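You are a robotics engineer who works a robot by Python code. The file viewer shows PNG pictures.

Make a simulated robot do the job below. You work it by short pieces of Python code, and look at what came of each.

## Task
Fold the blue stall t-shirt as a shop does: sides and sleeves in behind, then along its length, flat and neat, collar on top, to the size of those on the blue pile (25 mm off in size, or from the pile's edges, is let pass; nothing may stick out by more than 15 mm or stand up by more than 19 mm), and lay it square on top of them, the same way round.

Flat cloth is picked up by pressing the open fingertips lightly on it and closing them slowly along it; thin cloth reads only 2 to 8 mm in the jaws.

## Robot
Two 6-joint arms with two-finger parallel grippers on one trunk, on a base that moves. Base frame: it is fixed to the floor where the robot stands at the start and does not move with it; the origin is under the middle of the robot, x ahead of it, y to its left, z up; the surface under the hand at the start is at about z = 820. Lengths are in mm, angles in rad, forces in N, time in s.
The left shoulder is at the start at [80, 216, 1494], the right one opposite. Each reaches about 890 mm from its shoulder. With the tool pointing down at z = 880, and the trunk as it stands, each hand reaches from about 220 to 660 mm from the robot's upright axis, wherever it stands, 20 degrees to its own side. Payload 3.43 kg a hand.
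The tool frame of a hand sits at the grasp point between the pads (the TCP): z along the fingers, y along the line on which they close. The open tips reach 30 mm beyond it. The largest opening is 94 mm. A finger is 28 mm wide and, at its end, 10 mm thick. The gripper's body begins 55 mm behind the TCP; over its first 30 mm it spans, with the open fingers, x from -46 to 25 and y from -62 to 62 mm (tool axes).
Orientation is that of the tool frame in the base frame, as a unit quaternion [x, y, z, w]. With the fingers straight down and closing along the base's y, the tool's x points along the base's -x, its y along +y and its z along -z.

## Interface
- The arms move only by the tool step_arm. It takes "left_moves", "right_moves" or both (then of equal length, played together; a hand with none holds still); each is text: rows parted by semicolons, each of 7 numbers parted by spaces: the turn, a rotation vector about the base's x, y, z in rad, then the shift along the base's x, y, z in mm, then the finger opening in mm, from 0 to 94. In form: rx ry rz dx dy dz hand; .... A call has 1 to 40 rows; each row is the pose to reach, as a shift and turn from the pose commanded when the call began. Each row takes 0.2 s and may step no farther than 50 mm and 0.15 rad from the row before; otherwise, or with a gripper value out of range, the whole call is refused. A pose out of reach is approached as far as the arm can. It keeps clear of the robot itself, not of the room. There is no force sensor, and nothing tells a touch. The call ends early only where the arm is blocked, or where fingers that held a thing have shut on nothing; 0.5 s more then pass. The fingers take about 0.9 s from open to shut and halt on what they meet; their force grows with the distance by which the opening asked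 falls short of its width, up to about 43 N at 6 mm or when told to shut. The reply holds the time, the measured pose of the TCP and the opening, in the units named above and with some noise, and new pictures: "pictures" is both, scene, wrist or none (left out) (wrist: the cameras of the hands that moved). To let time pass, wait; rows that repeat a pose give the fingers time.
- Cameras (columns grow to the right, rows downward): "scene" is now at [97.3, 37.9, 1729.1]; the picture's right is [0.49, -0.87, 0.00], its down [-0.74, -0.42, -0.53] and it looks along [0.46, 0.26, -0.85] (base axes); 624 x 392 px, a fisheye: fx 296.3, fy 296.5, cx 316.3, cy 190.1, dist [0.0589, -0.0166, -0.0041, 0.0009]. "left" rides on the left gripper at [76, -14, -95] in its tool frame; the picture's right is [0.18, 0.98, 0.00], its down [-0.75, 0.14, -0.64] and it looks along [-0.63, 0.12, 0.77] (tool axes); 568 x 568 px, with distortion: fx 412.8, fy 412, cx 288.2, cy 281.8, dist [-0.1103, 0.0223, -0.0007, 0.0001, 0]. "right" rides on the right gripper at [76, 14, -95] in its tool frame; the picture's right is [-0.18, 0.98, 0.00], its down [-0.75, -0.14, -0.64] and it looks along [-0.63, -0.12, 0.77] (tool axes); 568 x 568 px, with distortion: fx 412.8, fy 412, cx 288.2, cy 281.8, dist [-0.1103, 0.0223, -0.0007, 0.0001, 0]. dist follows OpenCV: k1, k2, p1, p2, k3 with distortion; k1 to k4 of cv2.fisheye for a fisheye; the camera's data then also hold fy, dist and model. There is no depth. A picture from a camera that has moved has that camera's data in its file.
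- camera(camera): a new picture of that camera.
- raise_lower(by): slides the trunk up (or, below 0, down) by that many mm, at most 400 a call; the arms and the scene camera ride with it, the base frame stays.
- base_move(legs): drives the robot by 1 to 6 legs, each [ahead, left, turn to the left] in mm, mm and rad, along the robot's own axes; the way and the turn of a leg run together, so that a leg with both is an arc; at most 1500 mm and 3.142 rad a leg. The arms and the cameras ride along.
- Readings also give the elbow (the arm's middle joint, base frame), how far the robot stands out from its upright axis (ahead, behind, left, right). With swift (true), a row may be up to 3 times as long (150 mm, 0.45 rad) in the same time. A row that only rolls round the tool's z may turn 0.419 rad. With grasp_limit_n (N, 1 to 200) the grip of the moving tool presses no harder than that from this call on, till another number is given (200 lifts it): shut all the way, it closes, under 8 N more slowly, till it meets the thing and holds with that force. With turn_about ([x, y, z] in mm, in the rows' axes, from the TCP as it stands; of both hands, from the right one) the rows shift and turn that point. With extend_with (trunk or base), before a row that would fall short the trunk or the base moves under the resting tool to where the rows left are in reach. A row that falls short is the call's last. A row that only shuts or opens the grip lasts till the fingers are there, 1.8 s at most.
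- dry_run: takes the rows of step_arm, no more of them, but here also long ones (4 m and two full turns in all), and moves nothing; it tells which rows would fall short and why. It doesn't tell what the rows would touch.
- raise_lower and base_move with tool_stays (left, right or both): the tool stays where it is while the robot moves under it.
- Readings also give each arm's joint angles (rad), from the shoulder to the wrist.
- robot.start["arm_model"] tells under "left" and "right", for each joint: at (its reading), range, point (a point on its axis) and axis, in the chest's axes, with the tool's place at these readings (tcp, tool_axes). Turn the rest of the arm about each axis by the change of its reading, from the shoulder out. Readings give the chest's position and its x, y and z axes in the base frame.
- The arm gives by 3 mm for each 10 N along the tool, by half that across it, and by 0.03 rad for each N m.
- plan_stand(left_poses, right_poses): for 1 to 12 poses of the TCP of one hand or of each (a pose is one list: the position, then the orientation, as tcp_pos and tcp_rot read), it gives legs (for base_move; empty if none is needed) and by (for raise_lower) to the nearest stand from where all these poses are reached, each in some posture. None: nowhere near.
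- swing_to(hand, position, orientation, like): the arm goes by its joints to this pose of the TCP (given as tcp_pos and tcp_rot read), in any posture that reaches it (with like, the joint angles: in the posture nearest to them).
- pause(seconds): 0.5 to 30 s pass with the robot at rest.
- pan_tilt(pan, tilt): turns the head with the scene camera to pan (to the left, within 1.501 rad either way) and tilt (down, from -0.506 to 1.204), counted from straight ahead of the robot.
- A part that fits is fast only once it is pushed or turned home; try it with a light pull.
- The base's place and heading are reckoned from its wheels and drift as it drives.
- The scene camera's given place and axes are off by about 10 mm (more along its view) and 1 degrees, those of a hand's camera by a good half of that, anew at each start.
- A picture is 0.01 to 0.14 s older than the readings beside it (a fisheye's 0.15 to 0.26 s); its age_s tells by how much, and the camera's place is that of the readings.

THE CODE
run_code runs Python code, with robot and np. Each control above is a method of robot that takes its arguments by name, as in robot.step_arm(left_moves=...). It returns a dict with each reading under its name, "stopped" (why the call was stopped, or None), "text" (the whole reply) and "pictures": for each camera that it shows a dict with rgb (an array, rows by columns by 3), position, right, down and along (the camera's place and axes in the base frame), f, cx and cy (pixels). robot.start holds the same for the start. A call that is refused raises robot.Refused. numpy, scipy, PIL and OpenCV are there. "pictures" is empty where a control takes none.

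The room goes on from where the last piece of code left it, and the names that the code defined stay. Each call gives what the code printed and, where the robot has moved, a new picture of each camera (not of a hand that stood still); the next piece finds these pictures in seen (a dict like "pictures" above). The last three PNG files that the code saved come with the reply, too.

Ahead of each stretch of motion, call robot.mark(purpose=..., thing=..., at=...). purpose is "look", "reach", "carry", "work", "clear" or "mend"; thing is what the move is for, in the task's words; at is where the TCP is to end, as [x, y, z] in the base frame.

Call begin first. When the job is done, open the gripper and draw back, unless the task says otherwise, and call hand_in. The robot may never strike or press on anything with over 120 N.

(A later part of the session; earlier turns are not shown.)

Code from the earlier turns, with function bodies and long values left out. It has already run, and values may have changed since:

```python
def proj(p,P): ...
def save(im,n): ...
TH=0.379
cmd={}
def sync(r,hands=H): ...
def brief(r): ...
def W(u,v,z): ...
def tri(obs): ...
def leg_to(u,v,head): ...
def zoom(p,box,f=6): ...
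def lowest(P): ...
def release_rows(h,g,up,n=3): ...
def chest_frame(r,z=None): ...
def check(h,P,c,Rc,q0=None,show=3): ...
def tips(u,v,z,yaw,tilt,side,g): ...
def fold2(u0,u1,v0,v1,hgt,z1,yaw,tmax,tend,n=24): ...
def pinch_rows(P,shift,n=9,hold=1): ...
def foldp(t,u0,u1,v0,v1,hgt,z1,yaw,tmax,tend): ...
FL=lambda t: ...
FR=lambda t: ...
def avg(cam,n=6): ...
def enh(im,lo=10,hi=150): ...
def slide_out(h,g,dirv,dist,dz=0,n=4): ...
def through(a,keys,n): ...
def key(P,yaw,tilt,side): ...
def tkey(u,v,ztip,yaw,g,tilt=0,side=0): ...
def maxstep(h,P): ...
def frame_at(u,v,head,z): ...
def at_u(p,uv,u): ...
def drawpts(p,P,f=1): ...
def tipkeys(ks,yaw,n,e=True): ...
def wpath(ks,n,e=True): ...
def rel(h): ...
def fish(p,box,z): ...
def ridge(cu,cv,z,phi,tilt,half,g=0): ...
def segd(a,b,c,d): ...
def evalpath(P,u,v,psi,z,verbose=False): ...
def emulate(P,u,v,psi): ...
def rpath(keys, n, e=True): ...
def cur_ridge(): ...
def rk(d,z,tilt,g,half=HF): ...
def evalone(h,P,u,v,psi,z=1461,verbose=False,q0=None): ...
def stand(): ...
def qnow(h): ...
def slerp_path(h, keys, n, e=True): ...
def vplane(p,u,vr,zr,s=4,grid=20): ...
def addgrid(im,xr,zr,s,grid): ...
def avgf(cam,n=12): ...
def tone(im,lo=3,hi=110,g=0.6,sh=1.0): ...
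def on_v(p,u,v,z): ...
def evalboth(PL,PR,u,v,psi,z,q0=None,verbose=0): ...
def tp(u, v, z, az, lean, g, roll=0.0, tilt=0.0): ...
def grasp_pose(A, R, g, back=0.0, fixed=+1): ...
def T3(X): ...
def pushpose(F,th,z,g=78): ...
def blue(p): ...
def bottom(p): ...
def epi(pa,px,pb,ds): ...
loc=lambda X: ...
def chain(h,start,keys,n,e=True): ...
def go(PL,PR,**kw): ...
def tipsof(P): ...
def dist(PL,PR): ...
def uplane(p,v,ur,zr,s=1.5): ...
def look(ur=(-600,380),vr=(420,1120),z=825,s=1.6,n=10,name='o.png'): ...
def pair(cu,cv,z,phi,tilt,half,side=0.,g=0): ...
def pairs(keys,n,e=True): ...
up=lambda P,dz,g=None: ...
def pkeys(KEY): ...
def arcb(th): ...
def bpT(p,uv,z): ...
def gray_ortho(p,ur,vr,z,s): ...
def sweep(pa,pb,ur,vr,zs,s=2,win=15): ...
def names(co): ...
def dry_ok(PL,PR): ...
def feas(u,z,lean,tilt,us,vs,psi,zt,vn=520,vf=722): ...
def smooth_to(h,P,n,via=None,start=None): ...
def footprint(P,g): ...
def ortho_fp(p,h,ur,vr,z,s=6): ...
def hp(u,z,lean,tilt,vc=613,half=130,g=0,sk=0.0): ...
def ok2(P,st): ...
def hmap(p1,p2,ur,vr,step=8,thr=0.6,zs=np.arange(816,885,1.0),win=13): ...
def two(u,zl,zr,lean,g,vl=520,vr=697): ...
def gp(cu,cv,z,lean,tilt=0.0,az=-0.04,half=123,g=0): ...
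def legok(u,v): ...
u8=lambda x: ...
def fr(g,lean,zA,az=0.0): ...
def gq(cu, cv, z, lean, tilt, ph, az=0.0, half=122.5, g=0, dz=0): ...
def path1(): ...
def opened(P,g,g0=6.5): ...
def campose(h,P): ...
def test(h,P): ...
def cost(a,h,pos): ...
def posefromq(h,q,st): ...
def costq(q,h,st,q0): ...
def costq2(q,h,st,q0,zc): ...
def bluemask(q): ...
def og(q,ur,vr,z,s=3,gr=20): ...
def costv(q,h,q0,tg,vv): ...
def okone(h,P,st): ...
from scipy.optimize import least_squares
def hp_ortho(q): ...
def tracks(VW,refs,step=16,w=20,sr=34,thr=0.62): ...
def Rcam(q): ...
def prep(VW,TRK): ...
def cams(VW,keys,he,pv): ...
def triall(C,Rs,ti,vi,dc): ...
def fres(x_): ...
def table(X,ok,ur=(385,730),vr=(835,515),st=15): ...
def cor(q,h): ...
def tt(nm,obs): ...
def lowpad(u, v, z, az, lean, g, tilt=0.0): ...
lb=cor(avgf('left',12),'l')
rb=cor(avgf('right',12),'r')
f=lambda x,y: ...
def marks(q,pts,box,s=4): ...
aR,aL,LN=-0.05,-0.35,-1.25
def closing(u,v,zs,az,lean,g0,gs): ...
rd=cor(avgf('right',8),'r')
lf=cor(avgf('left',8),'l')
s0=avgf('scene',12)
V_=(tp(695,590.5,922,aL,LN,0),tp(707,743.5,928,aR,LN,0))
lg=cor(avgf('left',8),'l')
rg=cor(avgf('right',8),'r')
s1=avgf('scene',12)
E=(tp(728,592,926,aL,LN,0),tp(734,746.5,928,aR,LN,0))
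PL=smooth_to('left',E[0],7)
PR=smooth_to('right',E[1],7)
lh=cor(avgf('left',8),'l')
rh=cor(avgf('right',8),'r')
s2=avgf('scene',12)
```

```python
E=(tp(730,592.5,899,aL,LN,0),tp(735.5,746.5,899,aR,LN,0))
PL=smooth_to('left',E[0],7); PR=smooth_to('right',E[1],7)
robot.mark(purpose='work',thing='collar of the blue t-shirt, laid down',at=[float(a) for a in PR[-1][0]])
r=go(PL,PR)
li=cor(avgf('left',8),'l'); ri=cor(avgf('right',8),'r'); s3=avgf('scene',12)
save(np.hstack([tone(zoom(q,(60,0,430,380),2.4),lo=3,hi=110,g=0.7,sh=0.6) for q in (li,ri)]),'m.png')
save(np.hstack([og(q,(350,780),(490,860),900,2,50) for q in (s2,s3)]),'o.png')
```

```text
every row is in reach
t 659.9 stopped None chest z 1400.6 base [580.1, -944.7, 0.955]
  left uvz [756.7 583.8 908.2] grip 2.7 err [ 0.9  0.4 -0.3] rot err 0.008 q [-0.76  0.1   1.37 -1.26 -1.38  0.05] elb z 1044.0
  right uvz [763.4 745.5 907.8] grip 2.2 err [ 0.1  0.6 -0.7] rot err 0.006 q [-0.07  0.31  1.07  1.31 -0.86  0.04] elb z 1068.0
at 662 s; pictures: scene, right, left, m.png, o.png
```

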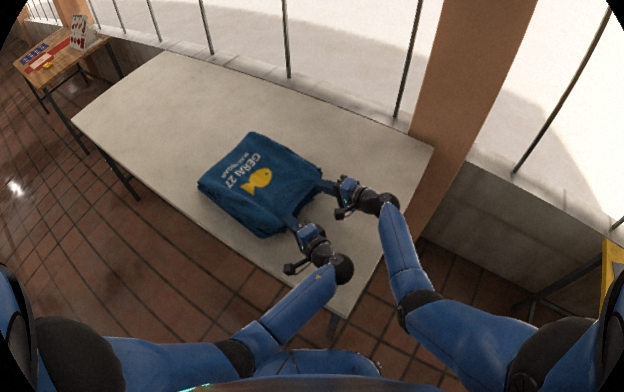

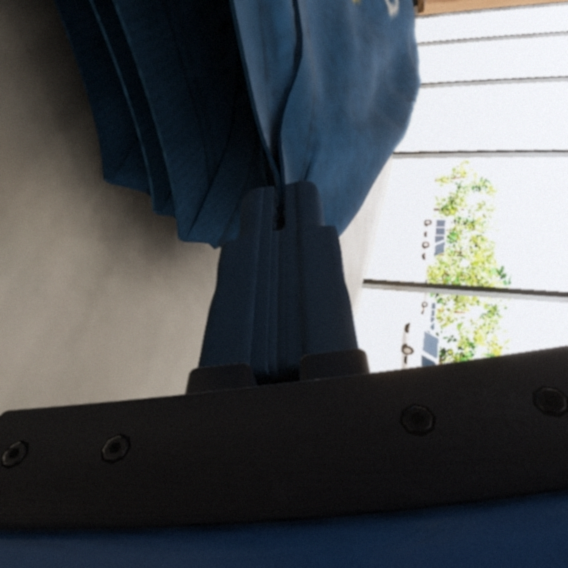

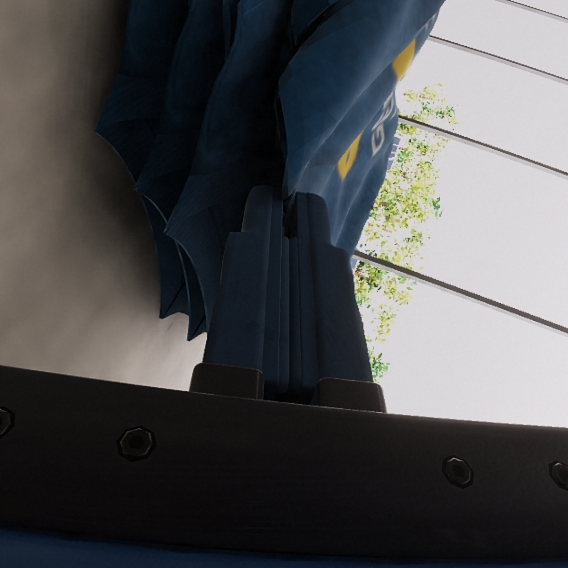

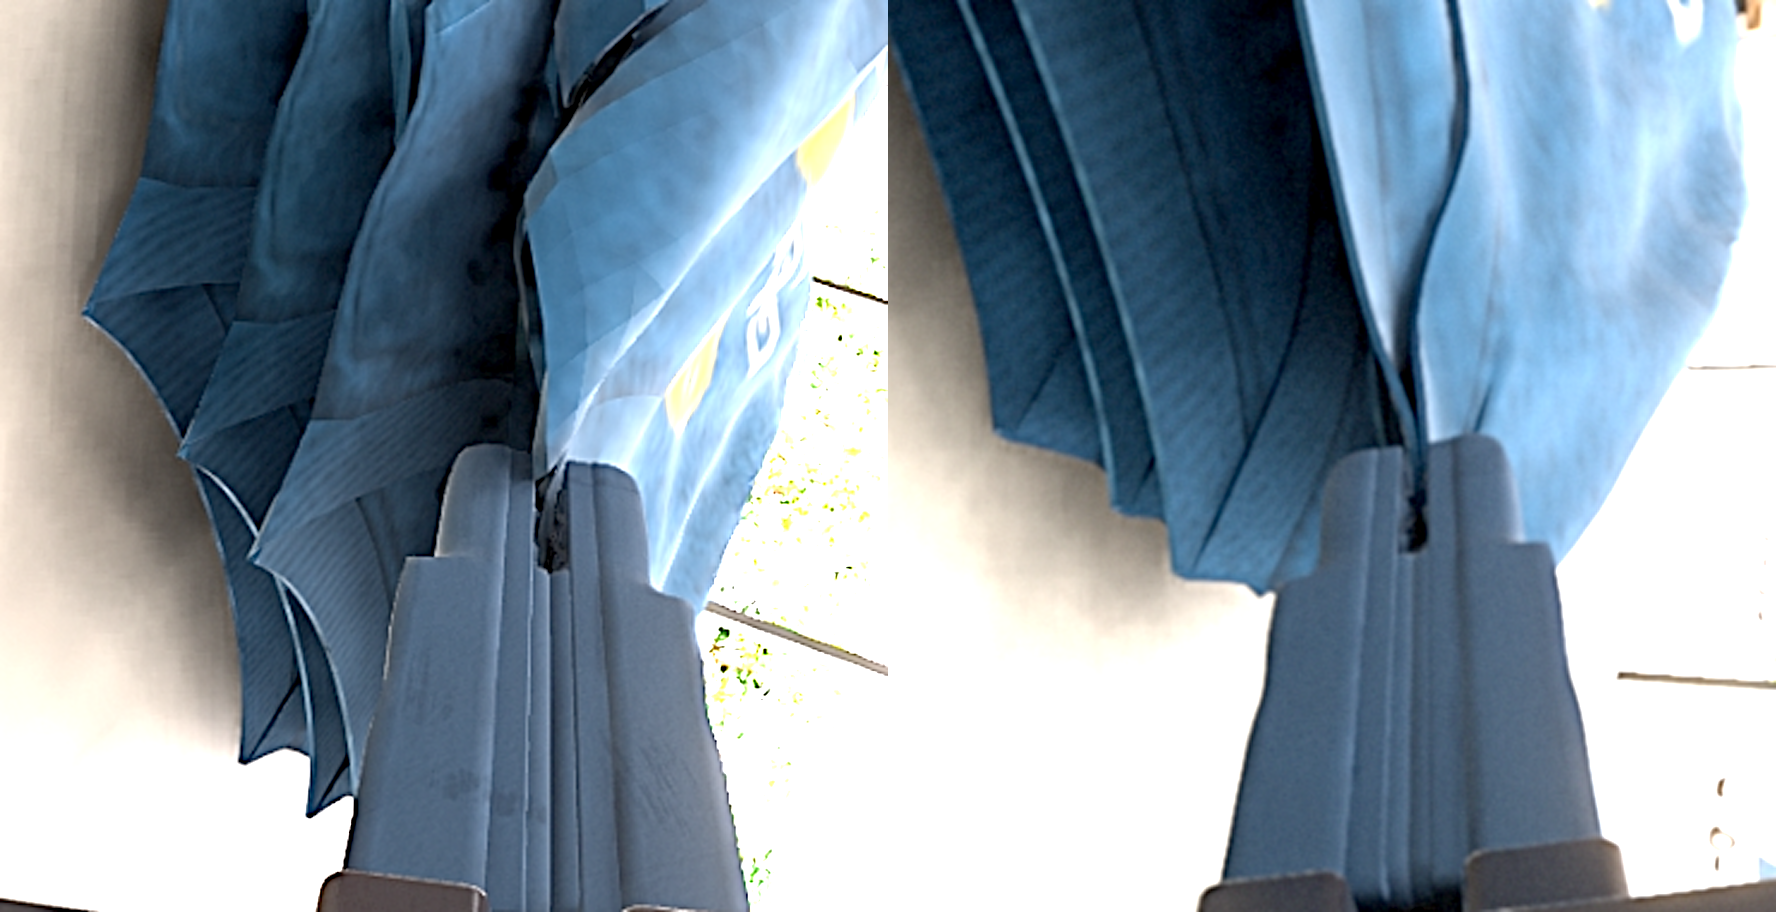

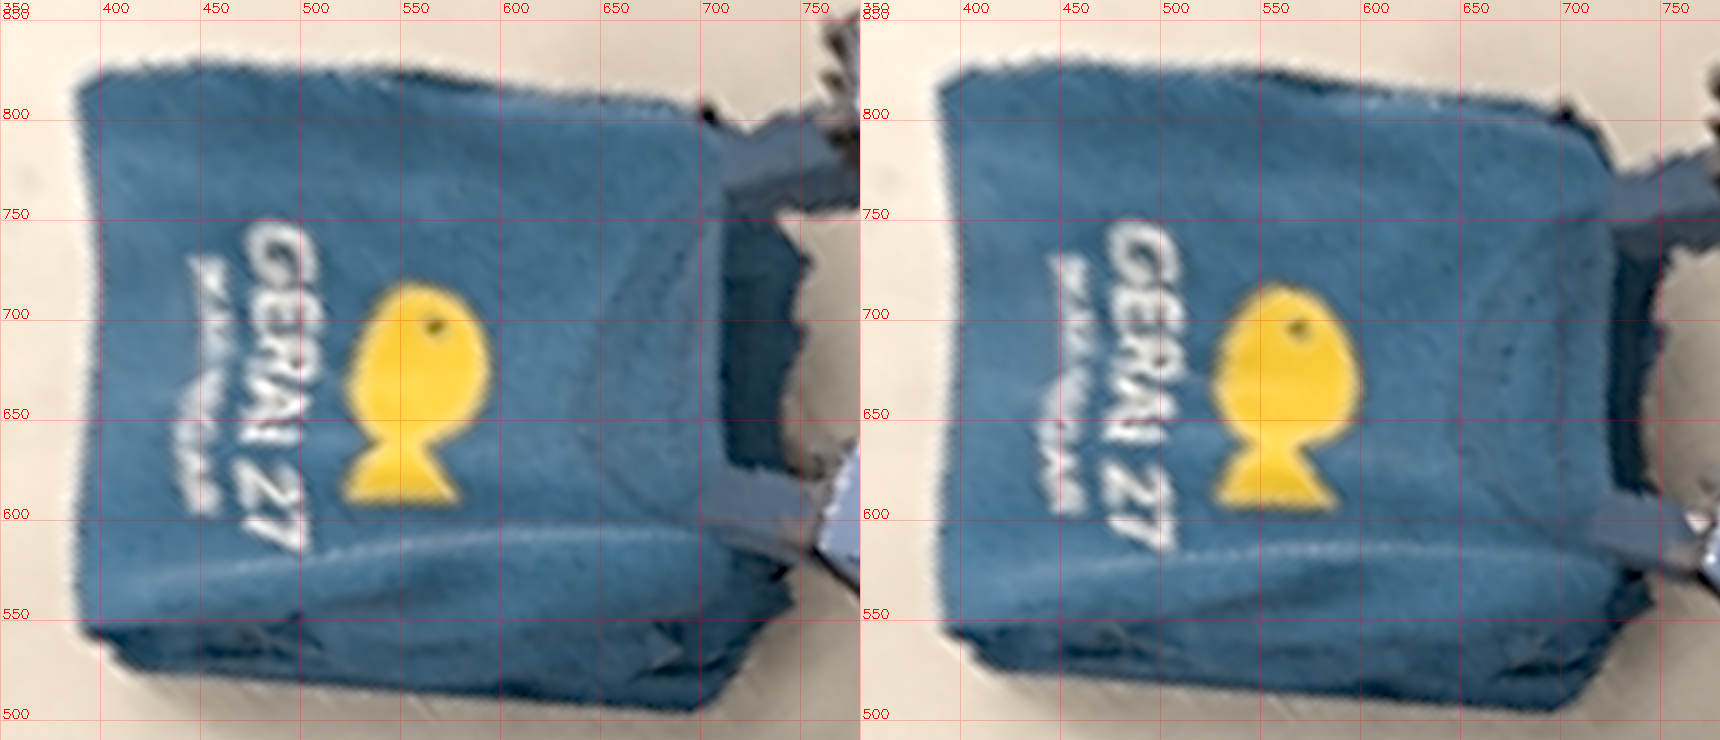

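```python
O=(opened(cmd['left'],20,2.7),opened(cmd['right'],20,2.2))
B=(lowpad(766,585,903,aL,LN,20),lowpad(772,746,903,aR,LN,20))
PL=[opened(cmd['left'],8,2.7),opened(cmd['left'],14,2.7),O[0],O[0]]+smooth_to('left',B[0],6,start=O[0])
PR=[opened(cmd['right'],8,2.2),opened(cmd['right'],14,2.2),O[1],O[1]]+smooth_to('right',B[1],6,start=O[1])
print(evalboth(PL,PR,*stand())[0])
robot.mark(purpose='clear',thing='collar of the blue t-shirt',at=[float(a) for a in PR[-1][0]])
r=go(PL,PR)
lj=cor(avgf('left',10),'l'); rj=cor(avgf('right',10),'r'); s4=avgf('scene',12)
save(np.hstack([tone(zoom(q,(60,0,460,380),2.3),lo=3,hi=110,g=0.7,sh=0.6) for q in (lj,rj)]),'m.png')
save(np.hstack([og(q,(350,780),(490,860),900,2,50) for q in (s3,s4)]),'o.png')
```

```text
{'err': 0.0, 'clear': 145.34, 'q5': 0.53, 'q5min': 0.86, 'elb': 205.87, 'q3min': 1.09, 'q3max': 1.42, 'q4': 1.3, 'q6': 0.11, 'dq': 0.03}
every row is in reach
t 664.5 stopped None chest z 1400.6 base [580.1, -944.7, 0.955]
  left uvz [790.5 577.3 921.9] grip 19.8 err [ 1.2 -0.3 -0. ] rot err 0.008 q [-0.85  0.1   1.41 -1.25 -1.48  0.04] elb z 1044.0
  right uvz [797.1 744.7 921.4] grip 20.0 err [-0.1  0.2 -0.5] rot err 0.004 q [-0.    0.24  1.23  1.25 -0.94  0.11] elb z 1057.0
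at 665 s; pictures: scene, right, left, m.png, o.png
```

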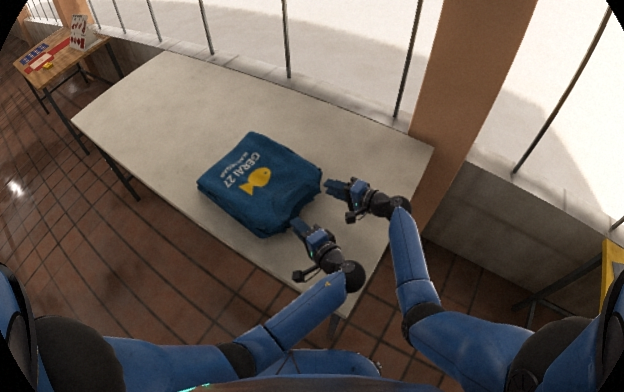

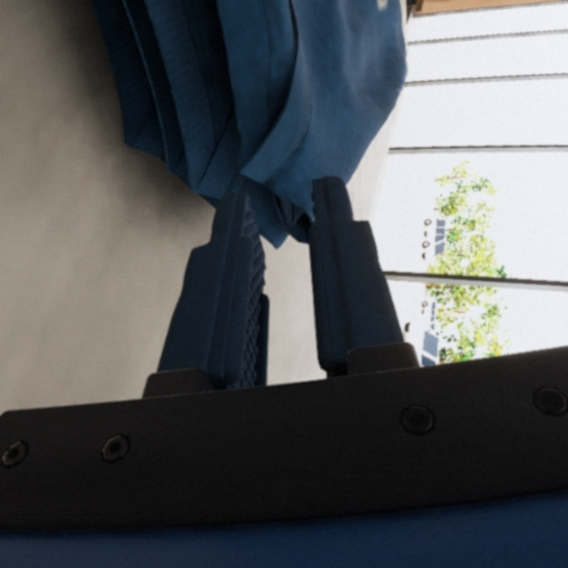

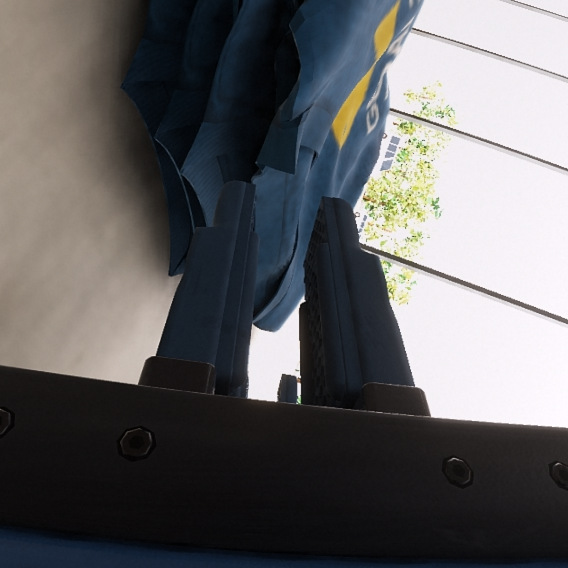

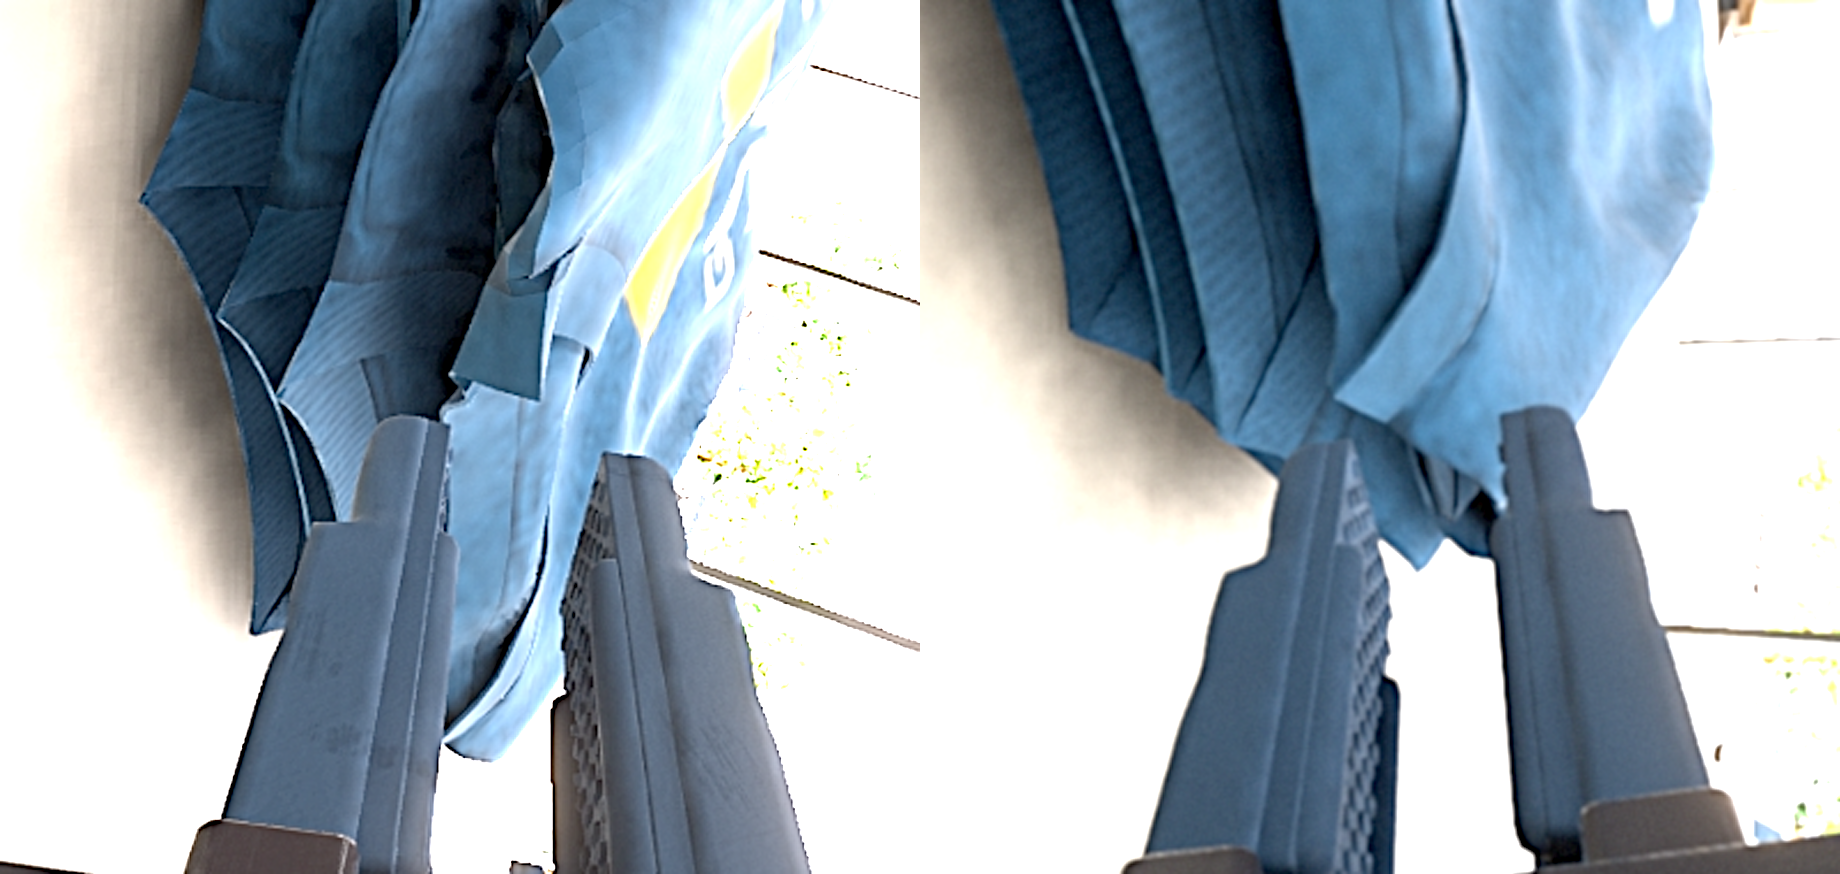

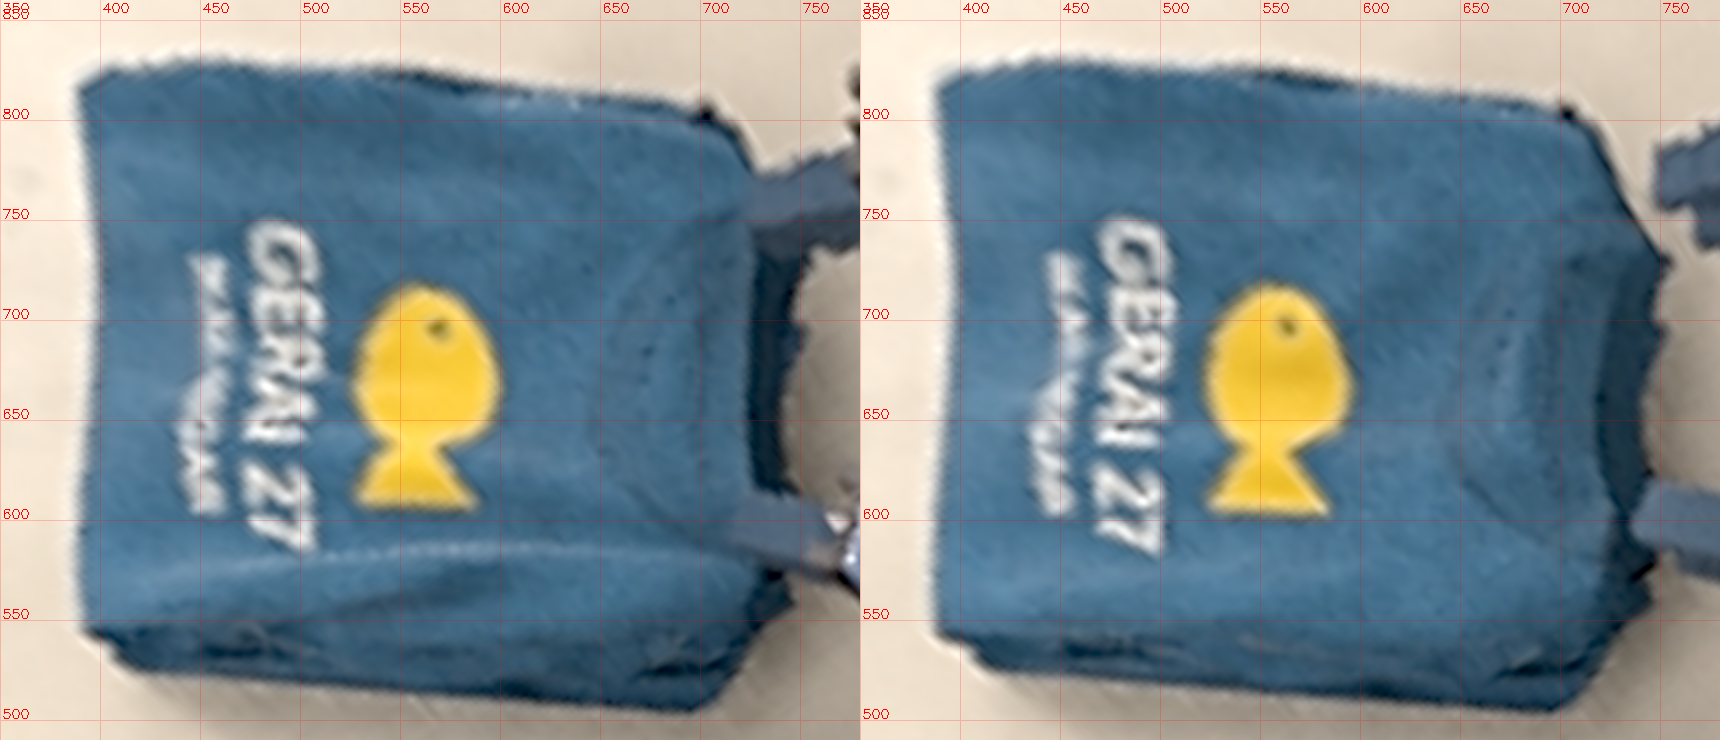

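```python
robot.mark(purpose='clear',thing='collar of the blue t-shirt',at=[float(a) for a in up(cmd['right'],100)[0]])
r=robot.raise_lower(by=100); last=r; sync(r); brief(r)
lk=cor(avgf('left',12),'l'); rk=cor(avgf('right',12),'r'); s5=avgf('scene',12)
save(np.hstack([tone(zoom(q,(0,0,480,400),1.8),lo=3,hi=130,g=0.7,sh=0.6) for q in (lk,lj)]),'l.png')
save(np.hstack([tone(zoom(q,(0,0,480,400),1.8),lo=3,hi=130,g=0.7,sh=0.6) for q in (rk,rj)]),'r.png')
save(og(s5,(350,780),(490,860),900,3,50),'o.png')
```

```text
t 666.3 stopped None chest z 1500.9 base [580.1, -944.8, 0.955]
  left uvz [ 790.   577.3 1020.8] grip 19.8 err [0. 0. 0.] rot err 0.000 q [-0.85  0.1   1.41 -1.25 -1.48  0.04] elb z 1144.0
  right uvz [ 796.9  745.5 1020.8] grip 20.0 err [0. 0. 0.] rot err 0.000 q [-0.    0.24  1.22  1.25 -0.94  0.1 ] elb z 1158.0
at 666 s; pictures: scene, right, left, l.png, r.png, o.png
```

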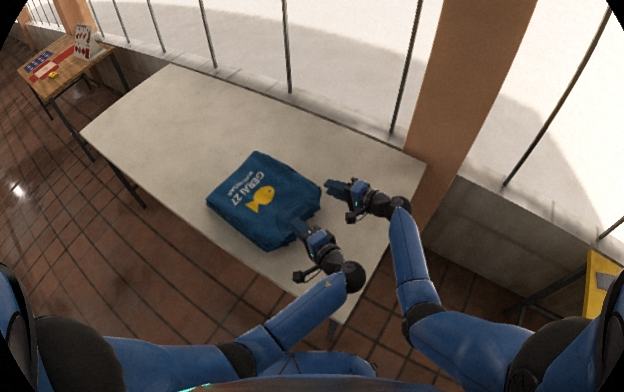

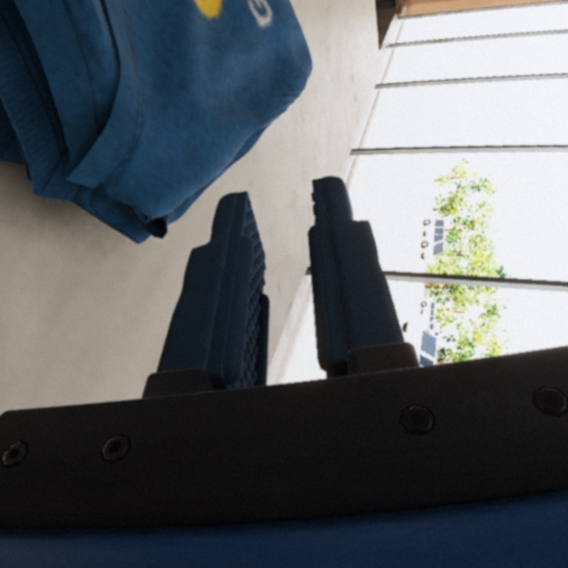

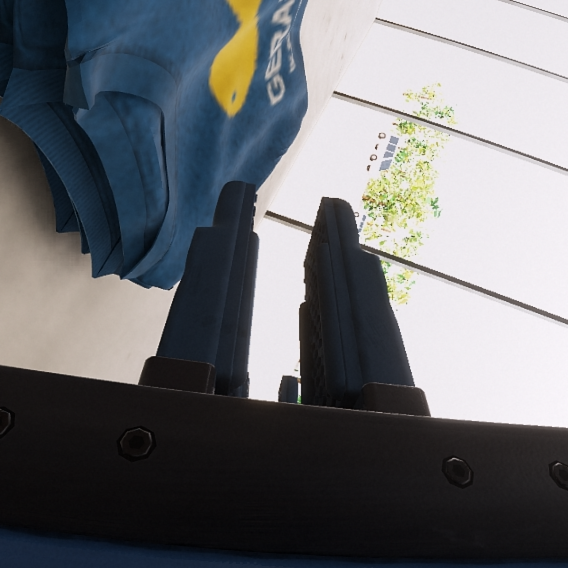

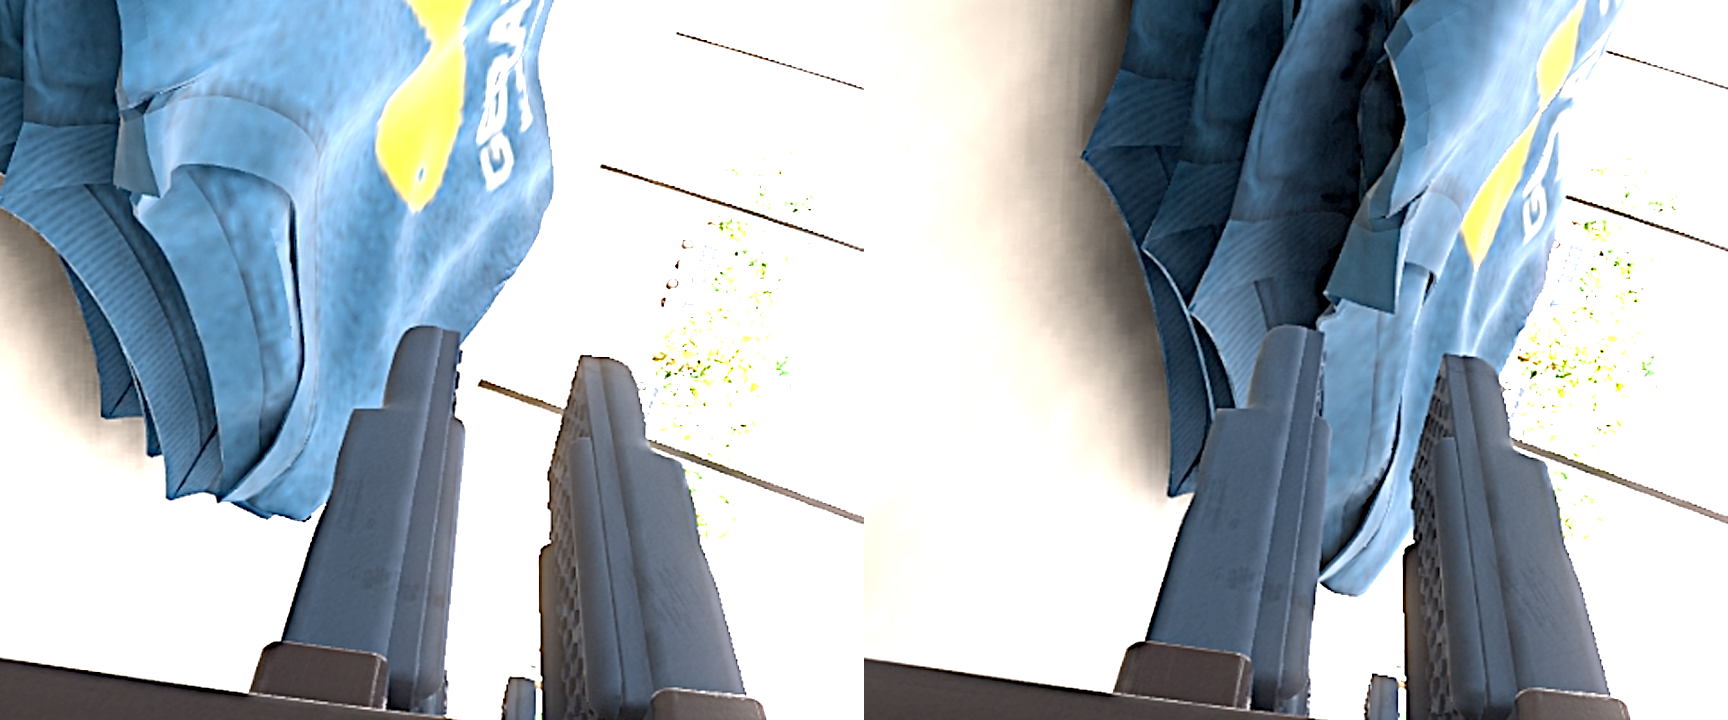

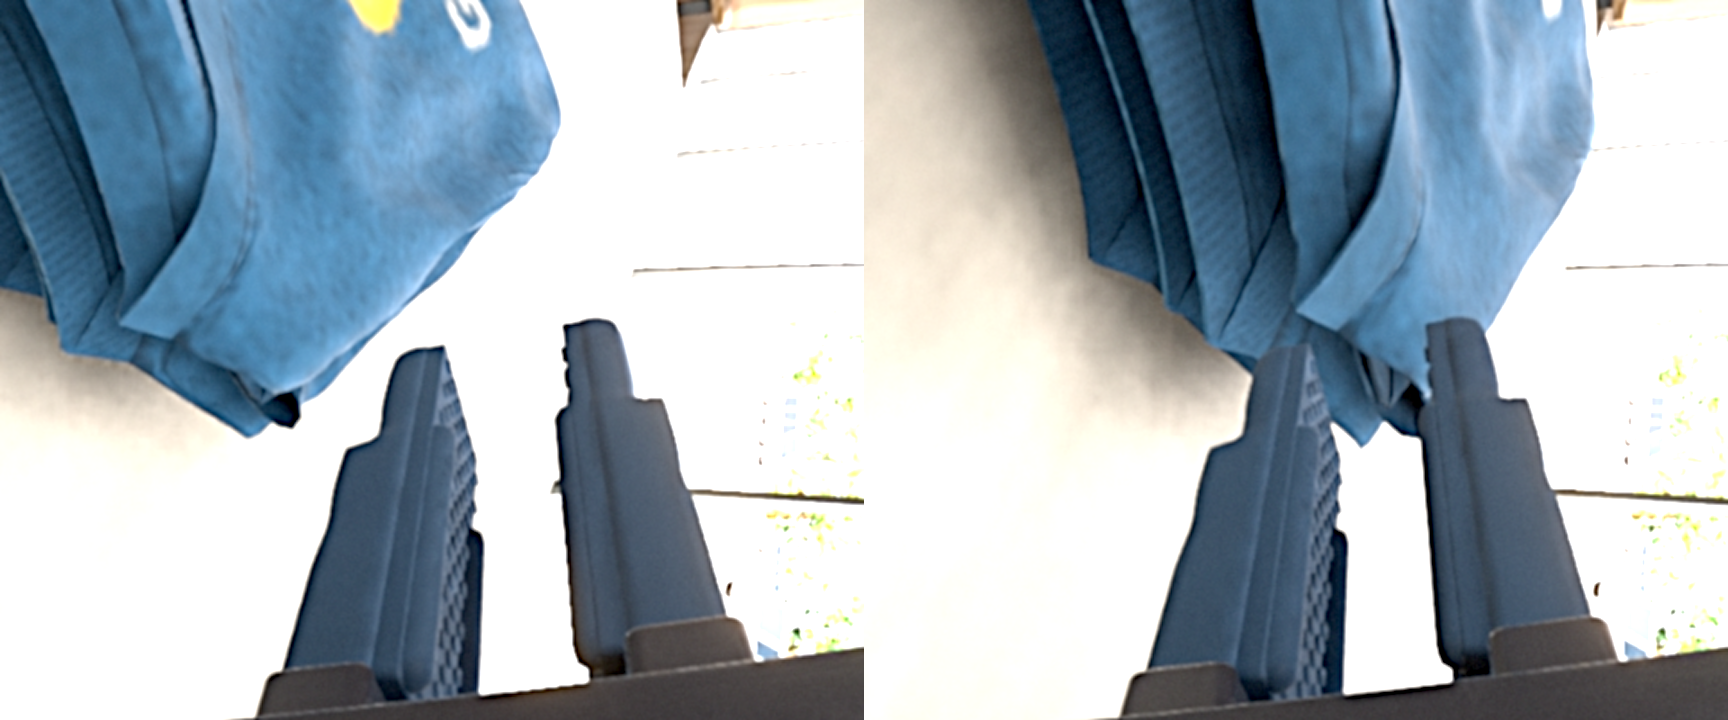

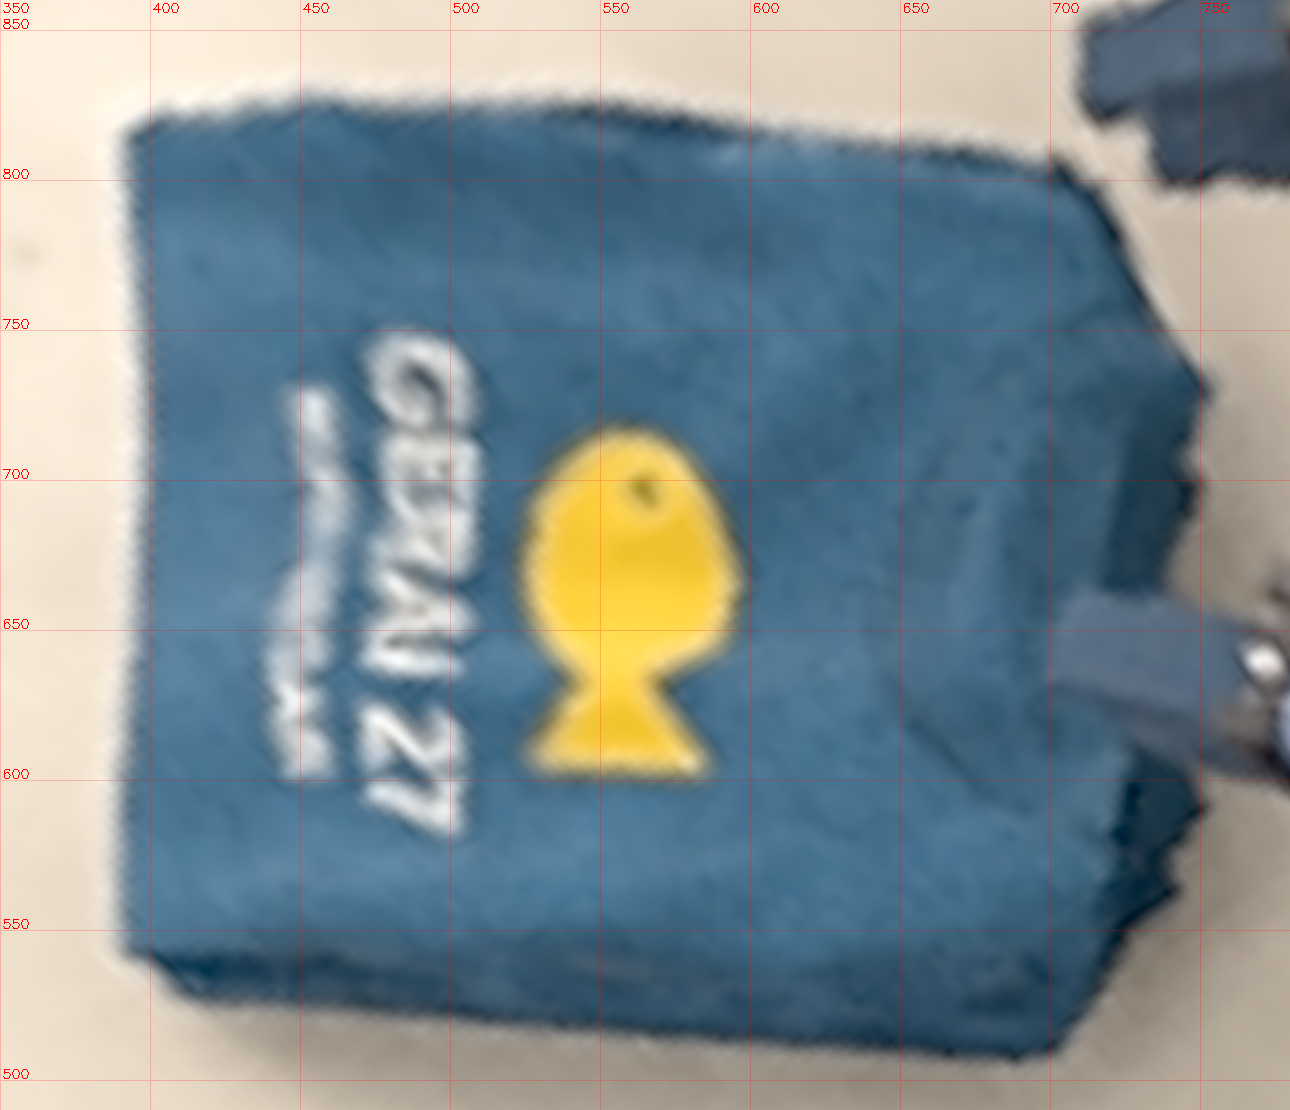

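```python
tt('near front corner',[(lk,f(158,197)),(lj,f(1394,313))])
tt('near back corner',[(lk,f(114,185)),(lj,f(1324,293))])
tt('far tip',[(rk,f(120,323)),(rj,f(1297,312))])
tt('far tip L',[(lk,f(218,498)),(lj,f(1321,581)),(rk,f(120,323)),(rj,f(1297,312))])
tt('far shoulder',[(rk,f(277,392)),(rj,f(1424,392))])
tt('far hem corner',[(rk,f(292,428)),(rj,f(1419,436))])
tt('box far tip',[(rk,f(63,350)),(rj,f(1210,345))])
tt('box far corner',[(rk,f(247,436)),(rj,f(1367,446))])
tt('eye',[(lk,f(421,174)),(s5,tuple(proj(s5,W(564,696,900))))])
print(tri([(lk,f(421,174)),(lj,f(1478,243))]))
```

```text
near front corner [733.9 593.3 907.5] [0.1, 0.1]
near back corner [730.6 597.4 889.2] [0.1, 0.1]
far tip [744.7 742.7 886.3] [0.4, 0.4]
far tip L [741.  742.6 886.5] [2.4, 6.9, 3.0, 2.8]
far shoulder [715.3 787.6 901. ] [0.5, 0.5]
far hem corner [710.5 807.7 894.6] [0.2, 0.2]
box far tip [750.7 747.1 864.2] [0.4, 0.4]
box far corner [718.3 805.7 880.3] [0.0, 0.0]
eye [560.3 700.  892.8] [0.5, 0.5]
(array([ 857.51924617, -271.84168399,  896.7164439 ]), [2.3, 2.3])
at 666 s; pictures: none, as the robot has not moved
```

```python
for st in [(705,222,0.5,1500),(705,222,0.5,1460),(680,230,0.45,1500),(660,230,0.45,1500)]:
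    print(st)
    for nm,P in dict(sq=(tp(570,505,870,-0.04,0,50,0,0.0),tp(525,850,881,-0.04,0,50,0,0.05)),sq2=(tp(570,519,870,-0.04,0,50,0,0.0),tp(525,828,881,-0.04,0,50,0,0.05)),up=(tp(570,505,985,-0.04,0,50,0,0.1),tp(525,840,985,-0.04,0,50,0,0.1)),pat=(tp(480,620,895,0,0,40,0,0.2),tp(480,797,895,0,0,40,0,0.2))).items():
        o=ok2(P,st); print('   ',nm,o[0],{k:o[1][k] for k in ('err','clear','q5','elb','q3min','q3max')})
```

```text
(705, 222, 0.5, 1500)
    sq True {'err': 0.0, 'clear': 208.66, 'q5': 0.42, 'elb': 225.38, 'q3min': 0.57, 'q3max': 1.66}
    sq2 True {'err': 0.0, 'clear': 177.02, 'q5': 0.42, 'elb': 220.94, 'q3min': 0.76, 'q3max': 1.62}
    up True {'err': 0.0, 'clear': 170.75, 'q5': 0.15, 'elb': 230.61, 'q3min': 1.19, 'q3max': 2.06}
    pat True {'err': 0.0, 'clear': 131.85, 'q5': 0.57, 'elb': 229.29, 'q3min': 0.95, 'q3max': 1.56}
(705, 222, 0.5, 1460)
    sq True {'err': 0.0, 'clear': 180.55, 'q5': 0.29, 'elb': 225.91, 'q3min': 0.84, 'q3max': 1.79}
    sq2 True {'err': 0.0, 'clear': 158.44, 'q5': 0.29, 'elb': 221.4, 'q3min': 0.97, 'q3max': 1.75}
    up False {'err': 0.0, 'clear': 168.61, 'q5': 0.02, 'elb': 224.96, 'q3min': 1.3, 'q3max': 2.15}
    pat True {'err': 0.0, 'clear': 129.1, 'q5': 0.45, 'elb': 229.34, 'q3min': 1.12, 'q3max': 1.68}
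(680, 230, 0.45, 1500)
    sq True {'err': 0.0, 'clear': 195.44, 'q5': 0.42, 'elb': 229.15, 'q3min': 0.69, 'q3max': 1.69}
    sq2 True {'err': 0.0, 'clear': 167.45, 'q5': 0.42, 'elb': 223.75, 'q3min': 0.84, 'q3max': 1.65}
    up True {'err': 0.0, 'clear': 163.21, 'q5': 0.15, 'elb': 235.23, 'q3min': 1.25, 'q3max': 2.08}
    pat True {'err': 0.0, 'clear': 128.68, 'q5': 0.56, 'elb': 226.51, 'q3min': 1.03, 'q3max': 1.62}
(660, 230, 0.45, 1500)
    sq True {'err': 0.0, 'clear': 181.06, 'q5': 0.42, 'elb': 225.17, 'q3min': 0.79, 'q3max': 1.67}
    sq2 True {'err': 0.0, 'clear': 156.07, 'q5': 0.42, 'elb': 219.73, 'q3min': 0.93, 'q3max': 1.63}
    up True {'err': 0.0, 'clear': 153.9, 'q5': 0.15, 'elb': 231.02, 'q3min': 1.31, 'q3max': 2.06}
    pat True {'err': 0.0, 'clear': 124.83, 'q5': 0.56, 'elb': 223.93, 'q3min': 1.11, 'q3max': 1.61}
at 666 s; pictures: none, as the robot has not moved
```

```python
l1=leg_to(900,166,TH+0.54)
sv=dict(last); x_,y_=W(900,166,0)[:2]; last=dict(last); last['robot x, y, heading']=[x_,y_,TH+0.54]; l2=leg_to(698,221,TH+0.5); last=sv
robot.mark(purpose='reach',thing='bulging sides of the folded blue t-shirt',at=[float(a) for a in W(525,850,911)])
r=robot.base_move(legs=[l1,l2]); last=r; sync(r); brief(r); print(r['stopped'],stand())
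S=stand()
D1=(tp(485,530,1035,-0.04,-0.1,84,0,0.18),tp(480,765,1035,-0.04,-0.1,84,0,0.1))
D2=(tp(565,510,995,-0.04,0,84,0,0.12),tp(545,825,995,-0.04,0,84,0,0.05))
PL=smooth_to('left',D1[0],11); PR=smooth_to('right',D1[1],11)
PL2=smooth_to('left',D2[0],5,start=D1[0]); PR2=smooth_to('right',D2[1],5,start=D1[1])
print(evalboth(PL+PL2,PR+PR2,*S)[0],maxstep('left',PL),maxstep('right',PR),dry_ok(PL+PL2,PR+PR2))
```

```text
t 670.0 stopped None chest z 1500.9 base [464.9, -565.4, 0.886]
  left uvz [ 424.   633.8 1021.2] grip 19.8 err [0. 0. 0.] rot err 0.000 q [-0.85  0.1   1.41 -1.25 -1.48  0.04] elb z 1144.0
  right uvz [ 442.6  800.6 1020.8] grip 20.0 err [0. 0. 0.] rot err 0.000 q [-0.    0.24  1.23  1.25 -0.94  0.11] elb z 1158.1
None (np.float64(697.2855447124575), np.float64(222.7151524594844), 0.507, 1500.9)
{'err': 0.0, 'clear': 140.44, 'q5': 0.08, 'q5min': 0.95, 'elb': 206.11, 'q3min': 1.28, 'q3max': 2.18, 'q4': 1.18, 'q6': 0.82, 'dq': 0.16} (np.float64(15.6), 0.136) (np.float64(8.3), 0.134) (True, 'every row is in reach\nevery row is in reach')
at 670 s; pictures: scene, right, left
```

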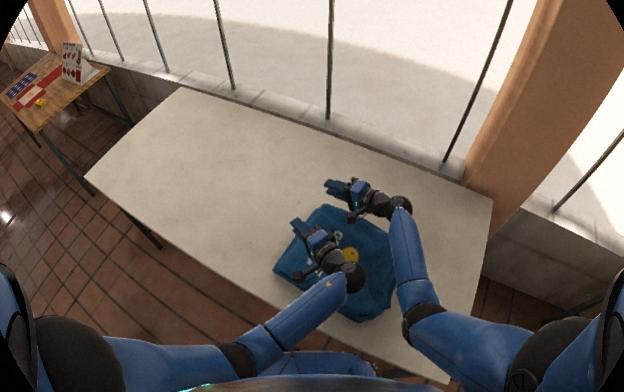

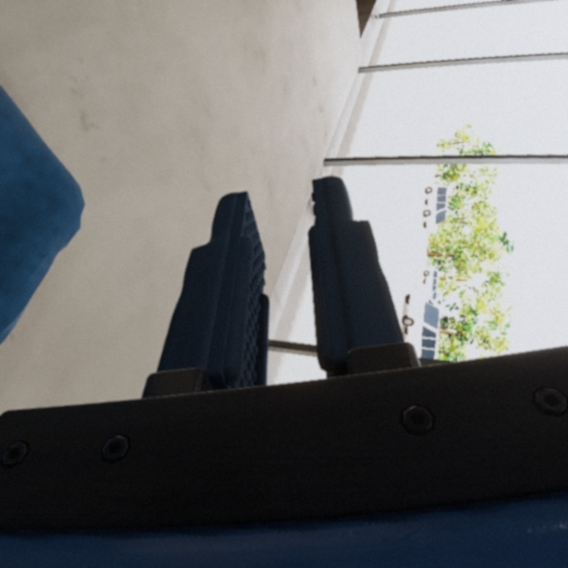

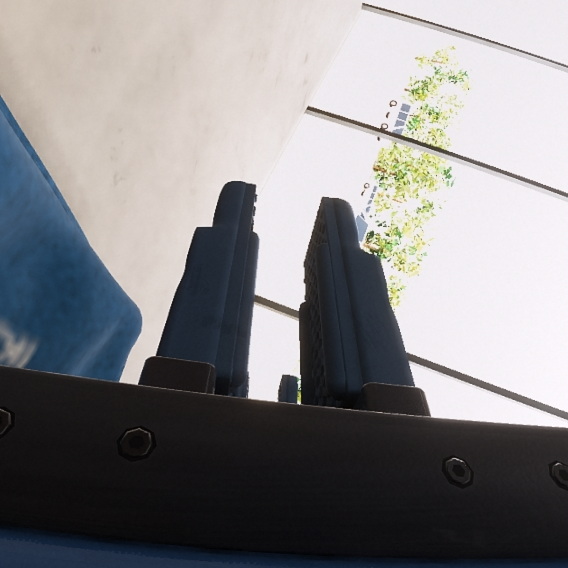

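```python
r=go(PL,PR); m1=cor(avgf('left',16),'l'); n1=cor(avgf('right',16),'r')
r=go(PL2,PR2); m2=cor(avgf('left',16),'l'); n2=cor(avgf('right',16),'r')
def hm(VW,refs,ur=(385,745),vr=(835,515),st=15):
    TRK=tracks(VW,refs,step=12); keys,ti,vi,dc=prep(VW,TRK); z6=np.zeros((2,6))
    def fr(x_):
        pv=x_.reshape(-1,6); X,e=triall(*cams(VW,keys,z6,pv),ti,vi,dc); n=np.linalg.norm(e,axis=1,keepdims=True)+1e-9; e=e/n*np.sqrt(np.log1p((n/0.3)**2))
        return np.r_[e.ravel()*0.35,(pv/[0.6,0.6,0.6,1.5,1.5,1.5]).ravel()]
    o=least_squares(fr,np.zeros(6*len(keys)),max_nfev=15); X,e=triall(*cams(VW,keys,z6,o.x.reshape(-1,6)),ti,vi,dc)
    em=np.zeros(len(TRK)); np.maximum.at(em,ti,np.linalg.norm(e,axis=1)); print('resid',np.median(em).round(2))
    return table(X,(em<0.6)&(X[:,2]>860)&(X[:,2]<945),ur,vr,st)
G=hm({'l1':m1,'l2':m2,'r1':n1,'r2':n2},['l1','l2','r1'])
save(np.vstack([np.hstack([tone(q['rgb'],lo=3,hi=170,g=0.7,sh=0.5)[:400] for q in qq]) for qq in ((m1,n1),(m2,n2))]),'b.png')
save(np.vstack([og(m1,(380,770),(495,580),890,3.5),og(m2,(380,770),(495,580),890,3.5),og(n1,(380,770),(770,845),890,3.5),og(n2,(380,770),(770,845),890,3.5)]),'n.png')
for q in (m1,m2,n1,n2): print(T3(q['position']))
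```

```text
every row is in reach
t 673.3 stopped None chest z 1500.9 base [464.9, -565.6, 0.886]
  left uvz [ 488.4  524.  1064.9] grip 84.2 err [-0.4 -0.6  0.6] rot err 0.002 q [-0.64 -0.08  2.18 -0.13 -1.93  0.05] elb z 1137.0
  right uvz [ 483.7  760.9 1065.6] grip 83.9 err [-0.6 -1.   0.9] rot err 0.007 q [-0.28  0.4   1.56 -0.   -1.81  0.82] elb z 1182.0
every row is in reach
t 674.8 stopped None chest z 1500.9 base [464.9, -565.6, 0.886]
  left uvz [ 566.4  505.9 1024.5] grip 84.2 err [-0.  -1.5 -0.3] rot err 0.004 q [-0.82 -0.1   2.08 -0.04 -1.86  0.27] elb z 1137.0
  right uvz [ 546.1  823.2 1025.5] grip 83.9 err [ 0.1 -1.2  0.5] rot err 0.006 q [-0.12  0.46  1.34 -0.03 -1.76  0.66] elb z 1193.0
resid 0.05
     385  400  415  430  445  460  475  490  505  520  535  550  565  580  595  610  625  640  655  670  685  700  715  730
835    .    .    .    .    .    .    .    .    .    .    .    .    .    .    .    .    .    .    .    .    .    .    .    .
820    .    .    .    .    .    .    .    .    .    .    .    .    .    .    .    .    .    .    .    .    .    .    .    .
805    .    .    .    .    .    .    .    .    .    .    .    .    .    .    .    .    .    .    .    .    .    .    .    .
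790    .  918  919    .    .    .  926  926  924  924  923  918  916  916    .    .    .  916    .    .    .    .    .    .
775    .    .  920  921  921  920  919  914  913  911  910  910  910  916  918  918  918  914  913    .    .    .    .    .
760    .    .  920  921  921  920  919  913  911  910  910  909  908  908  909  910  913  914    .    .    .    .    .    .
745    .    .    .  921  922  922  920  916  913  910  910  909  909  909  909  908  910    .    .    .    .    .    .    .
730    .    .    .  919  919  920  917  916  913  911  908  906  908  908  908  908    .    .    .    .    .    .    .    .
715    .    .    .    .  914  916  915  912  910  907  905  903    .  901  904    .    .    .    .    .    .    .    .    .
700    .    .    .    .  912  913  913  910  908  906  902  901    .  901  901    .    .    .    .    .    .    .    .    .
685    .    .    .    .    .  910  911  910  908  908  904    .    .    .    .    .    .    .    .    .    .    .    .    .
670    .    .    .    .    .  911  912  912  911  908  906    .    .    .    .    .    .    .    .    .    .    .    .    .
655    .    .    .    .    .    .  917  917  912  909  907    .    .    .    .    .  895  895    .    .    .    .    .    .
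640    .    .    .    .    .    .  919  919  913  910  907    .    .    .    .    .  896  896    .    .    .    .    .    .
625    .    .    .    .    .    .    .  921  918  918  910    .    .    .    .  907  906    .    .    .    .    .    .    .
610    .    .    .    .    .    .    .  920  919  916    .    .    .    .  907  908  908    .    .    .    .    .    .    .
595    .    .    .    .    .    .    .  919  918  916    .    .    .  906  907  908  909    .    .    .    .    .    .    .
580    .    .  917  918    .    .    .  919  919  917  916  912  912  910  910  910  910    .    .    .    .    .    .    .
565    .    .  917  918  920    .    .  919  919  918  920  920  912  913  913  911  910    .    .    .    .    .    .    .
550    .    .  918  920  921    .    .  906  925  924  923  923    .  919  917  911  910    .    .    .    .    .    .    .
535    .    .    .    .  922    .    .  908  910  922  923  923  915    .    .    .    .    .    .    .    .    .    .    .
520    .    .    .    .    .    .    .    .  910    .    .    .    .    .    .    .    .    .    .    .    .    .    .    .
median 912.8 max 926.5
[ 506.2  433.1 1141.6]
[ 575.1  420.  1108.2]
[ 475.9  676.9 1155.1]
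[ 529.   744.1 1118.1]
at 675 s; pictures: scene, right, left, b.png, n.png
```

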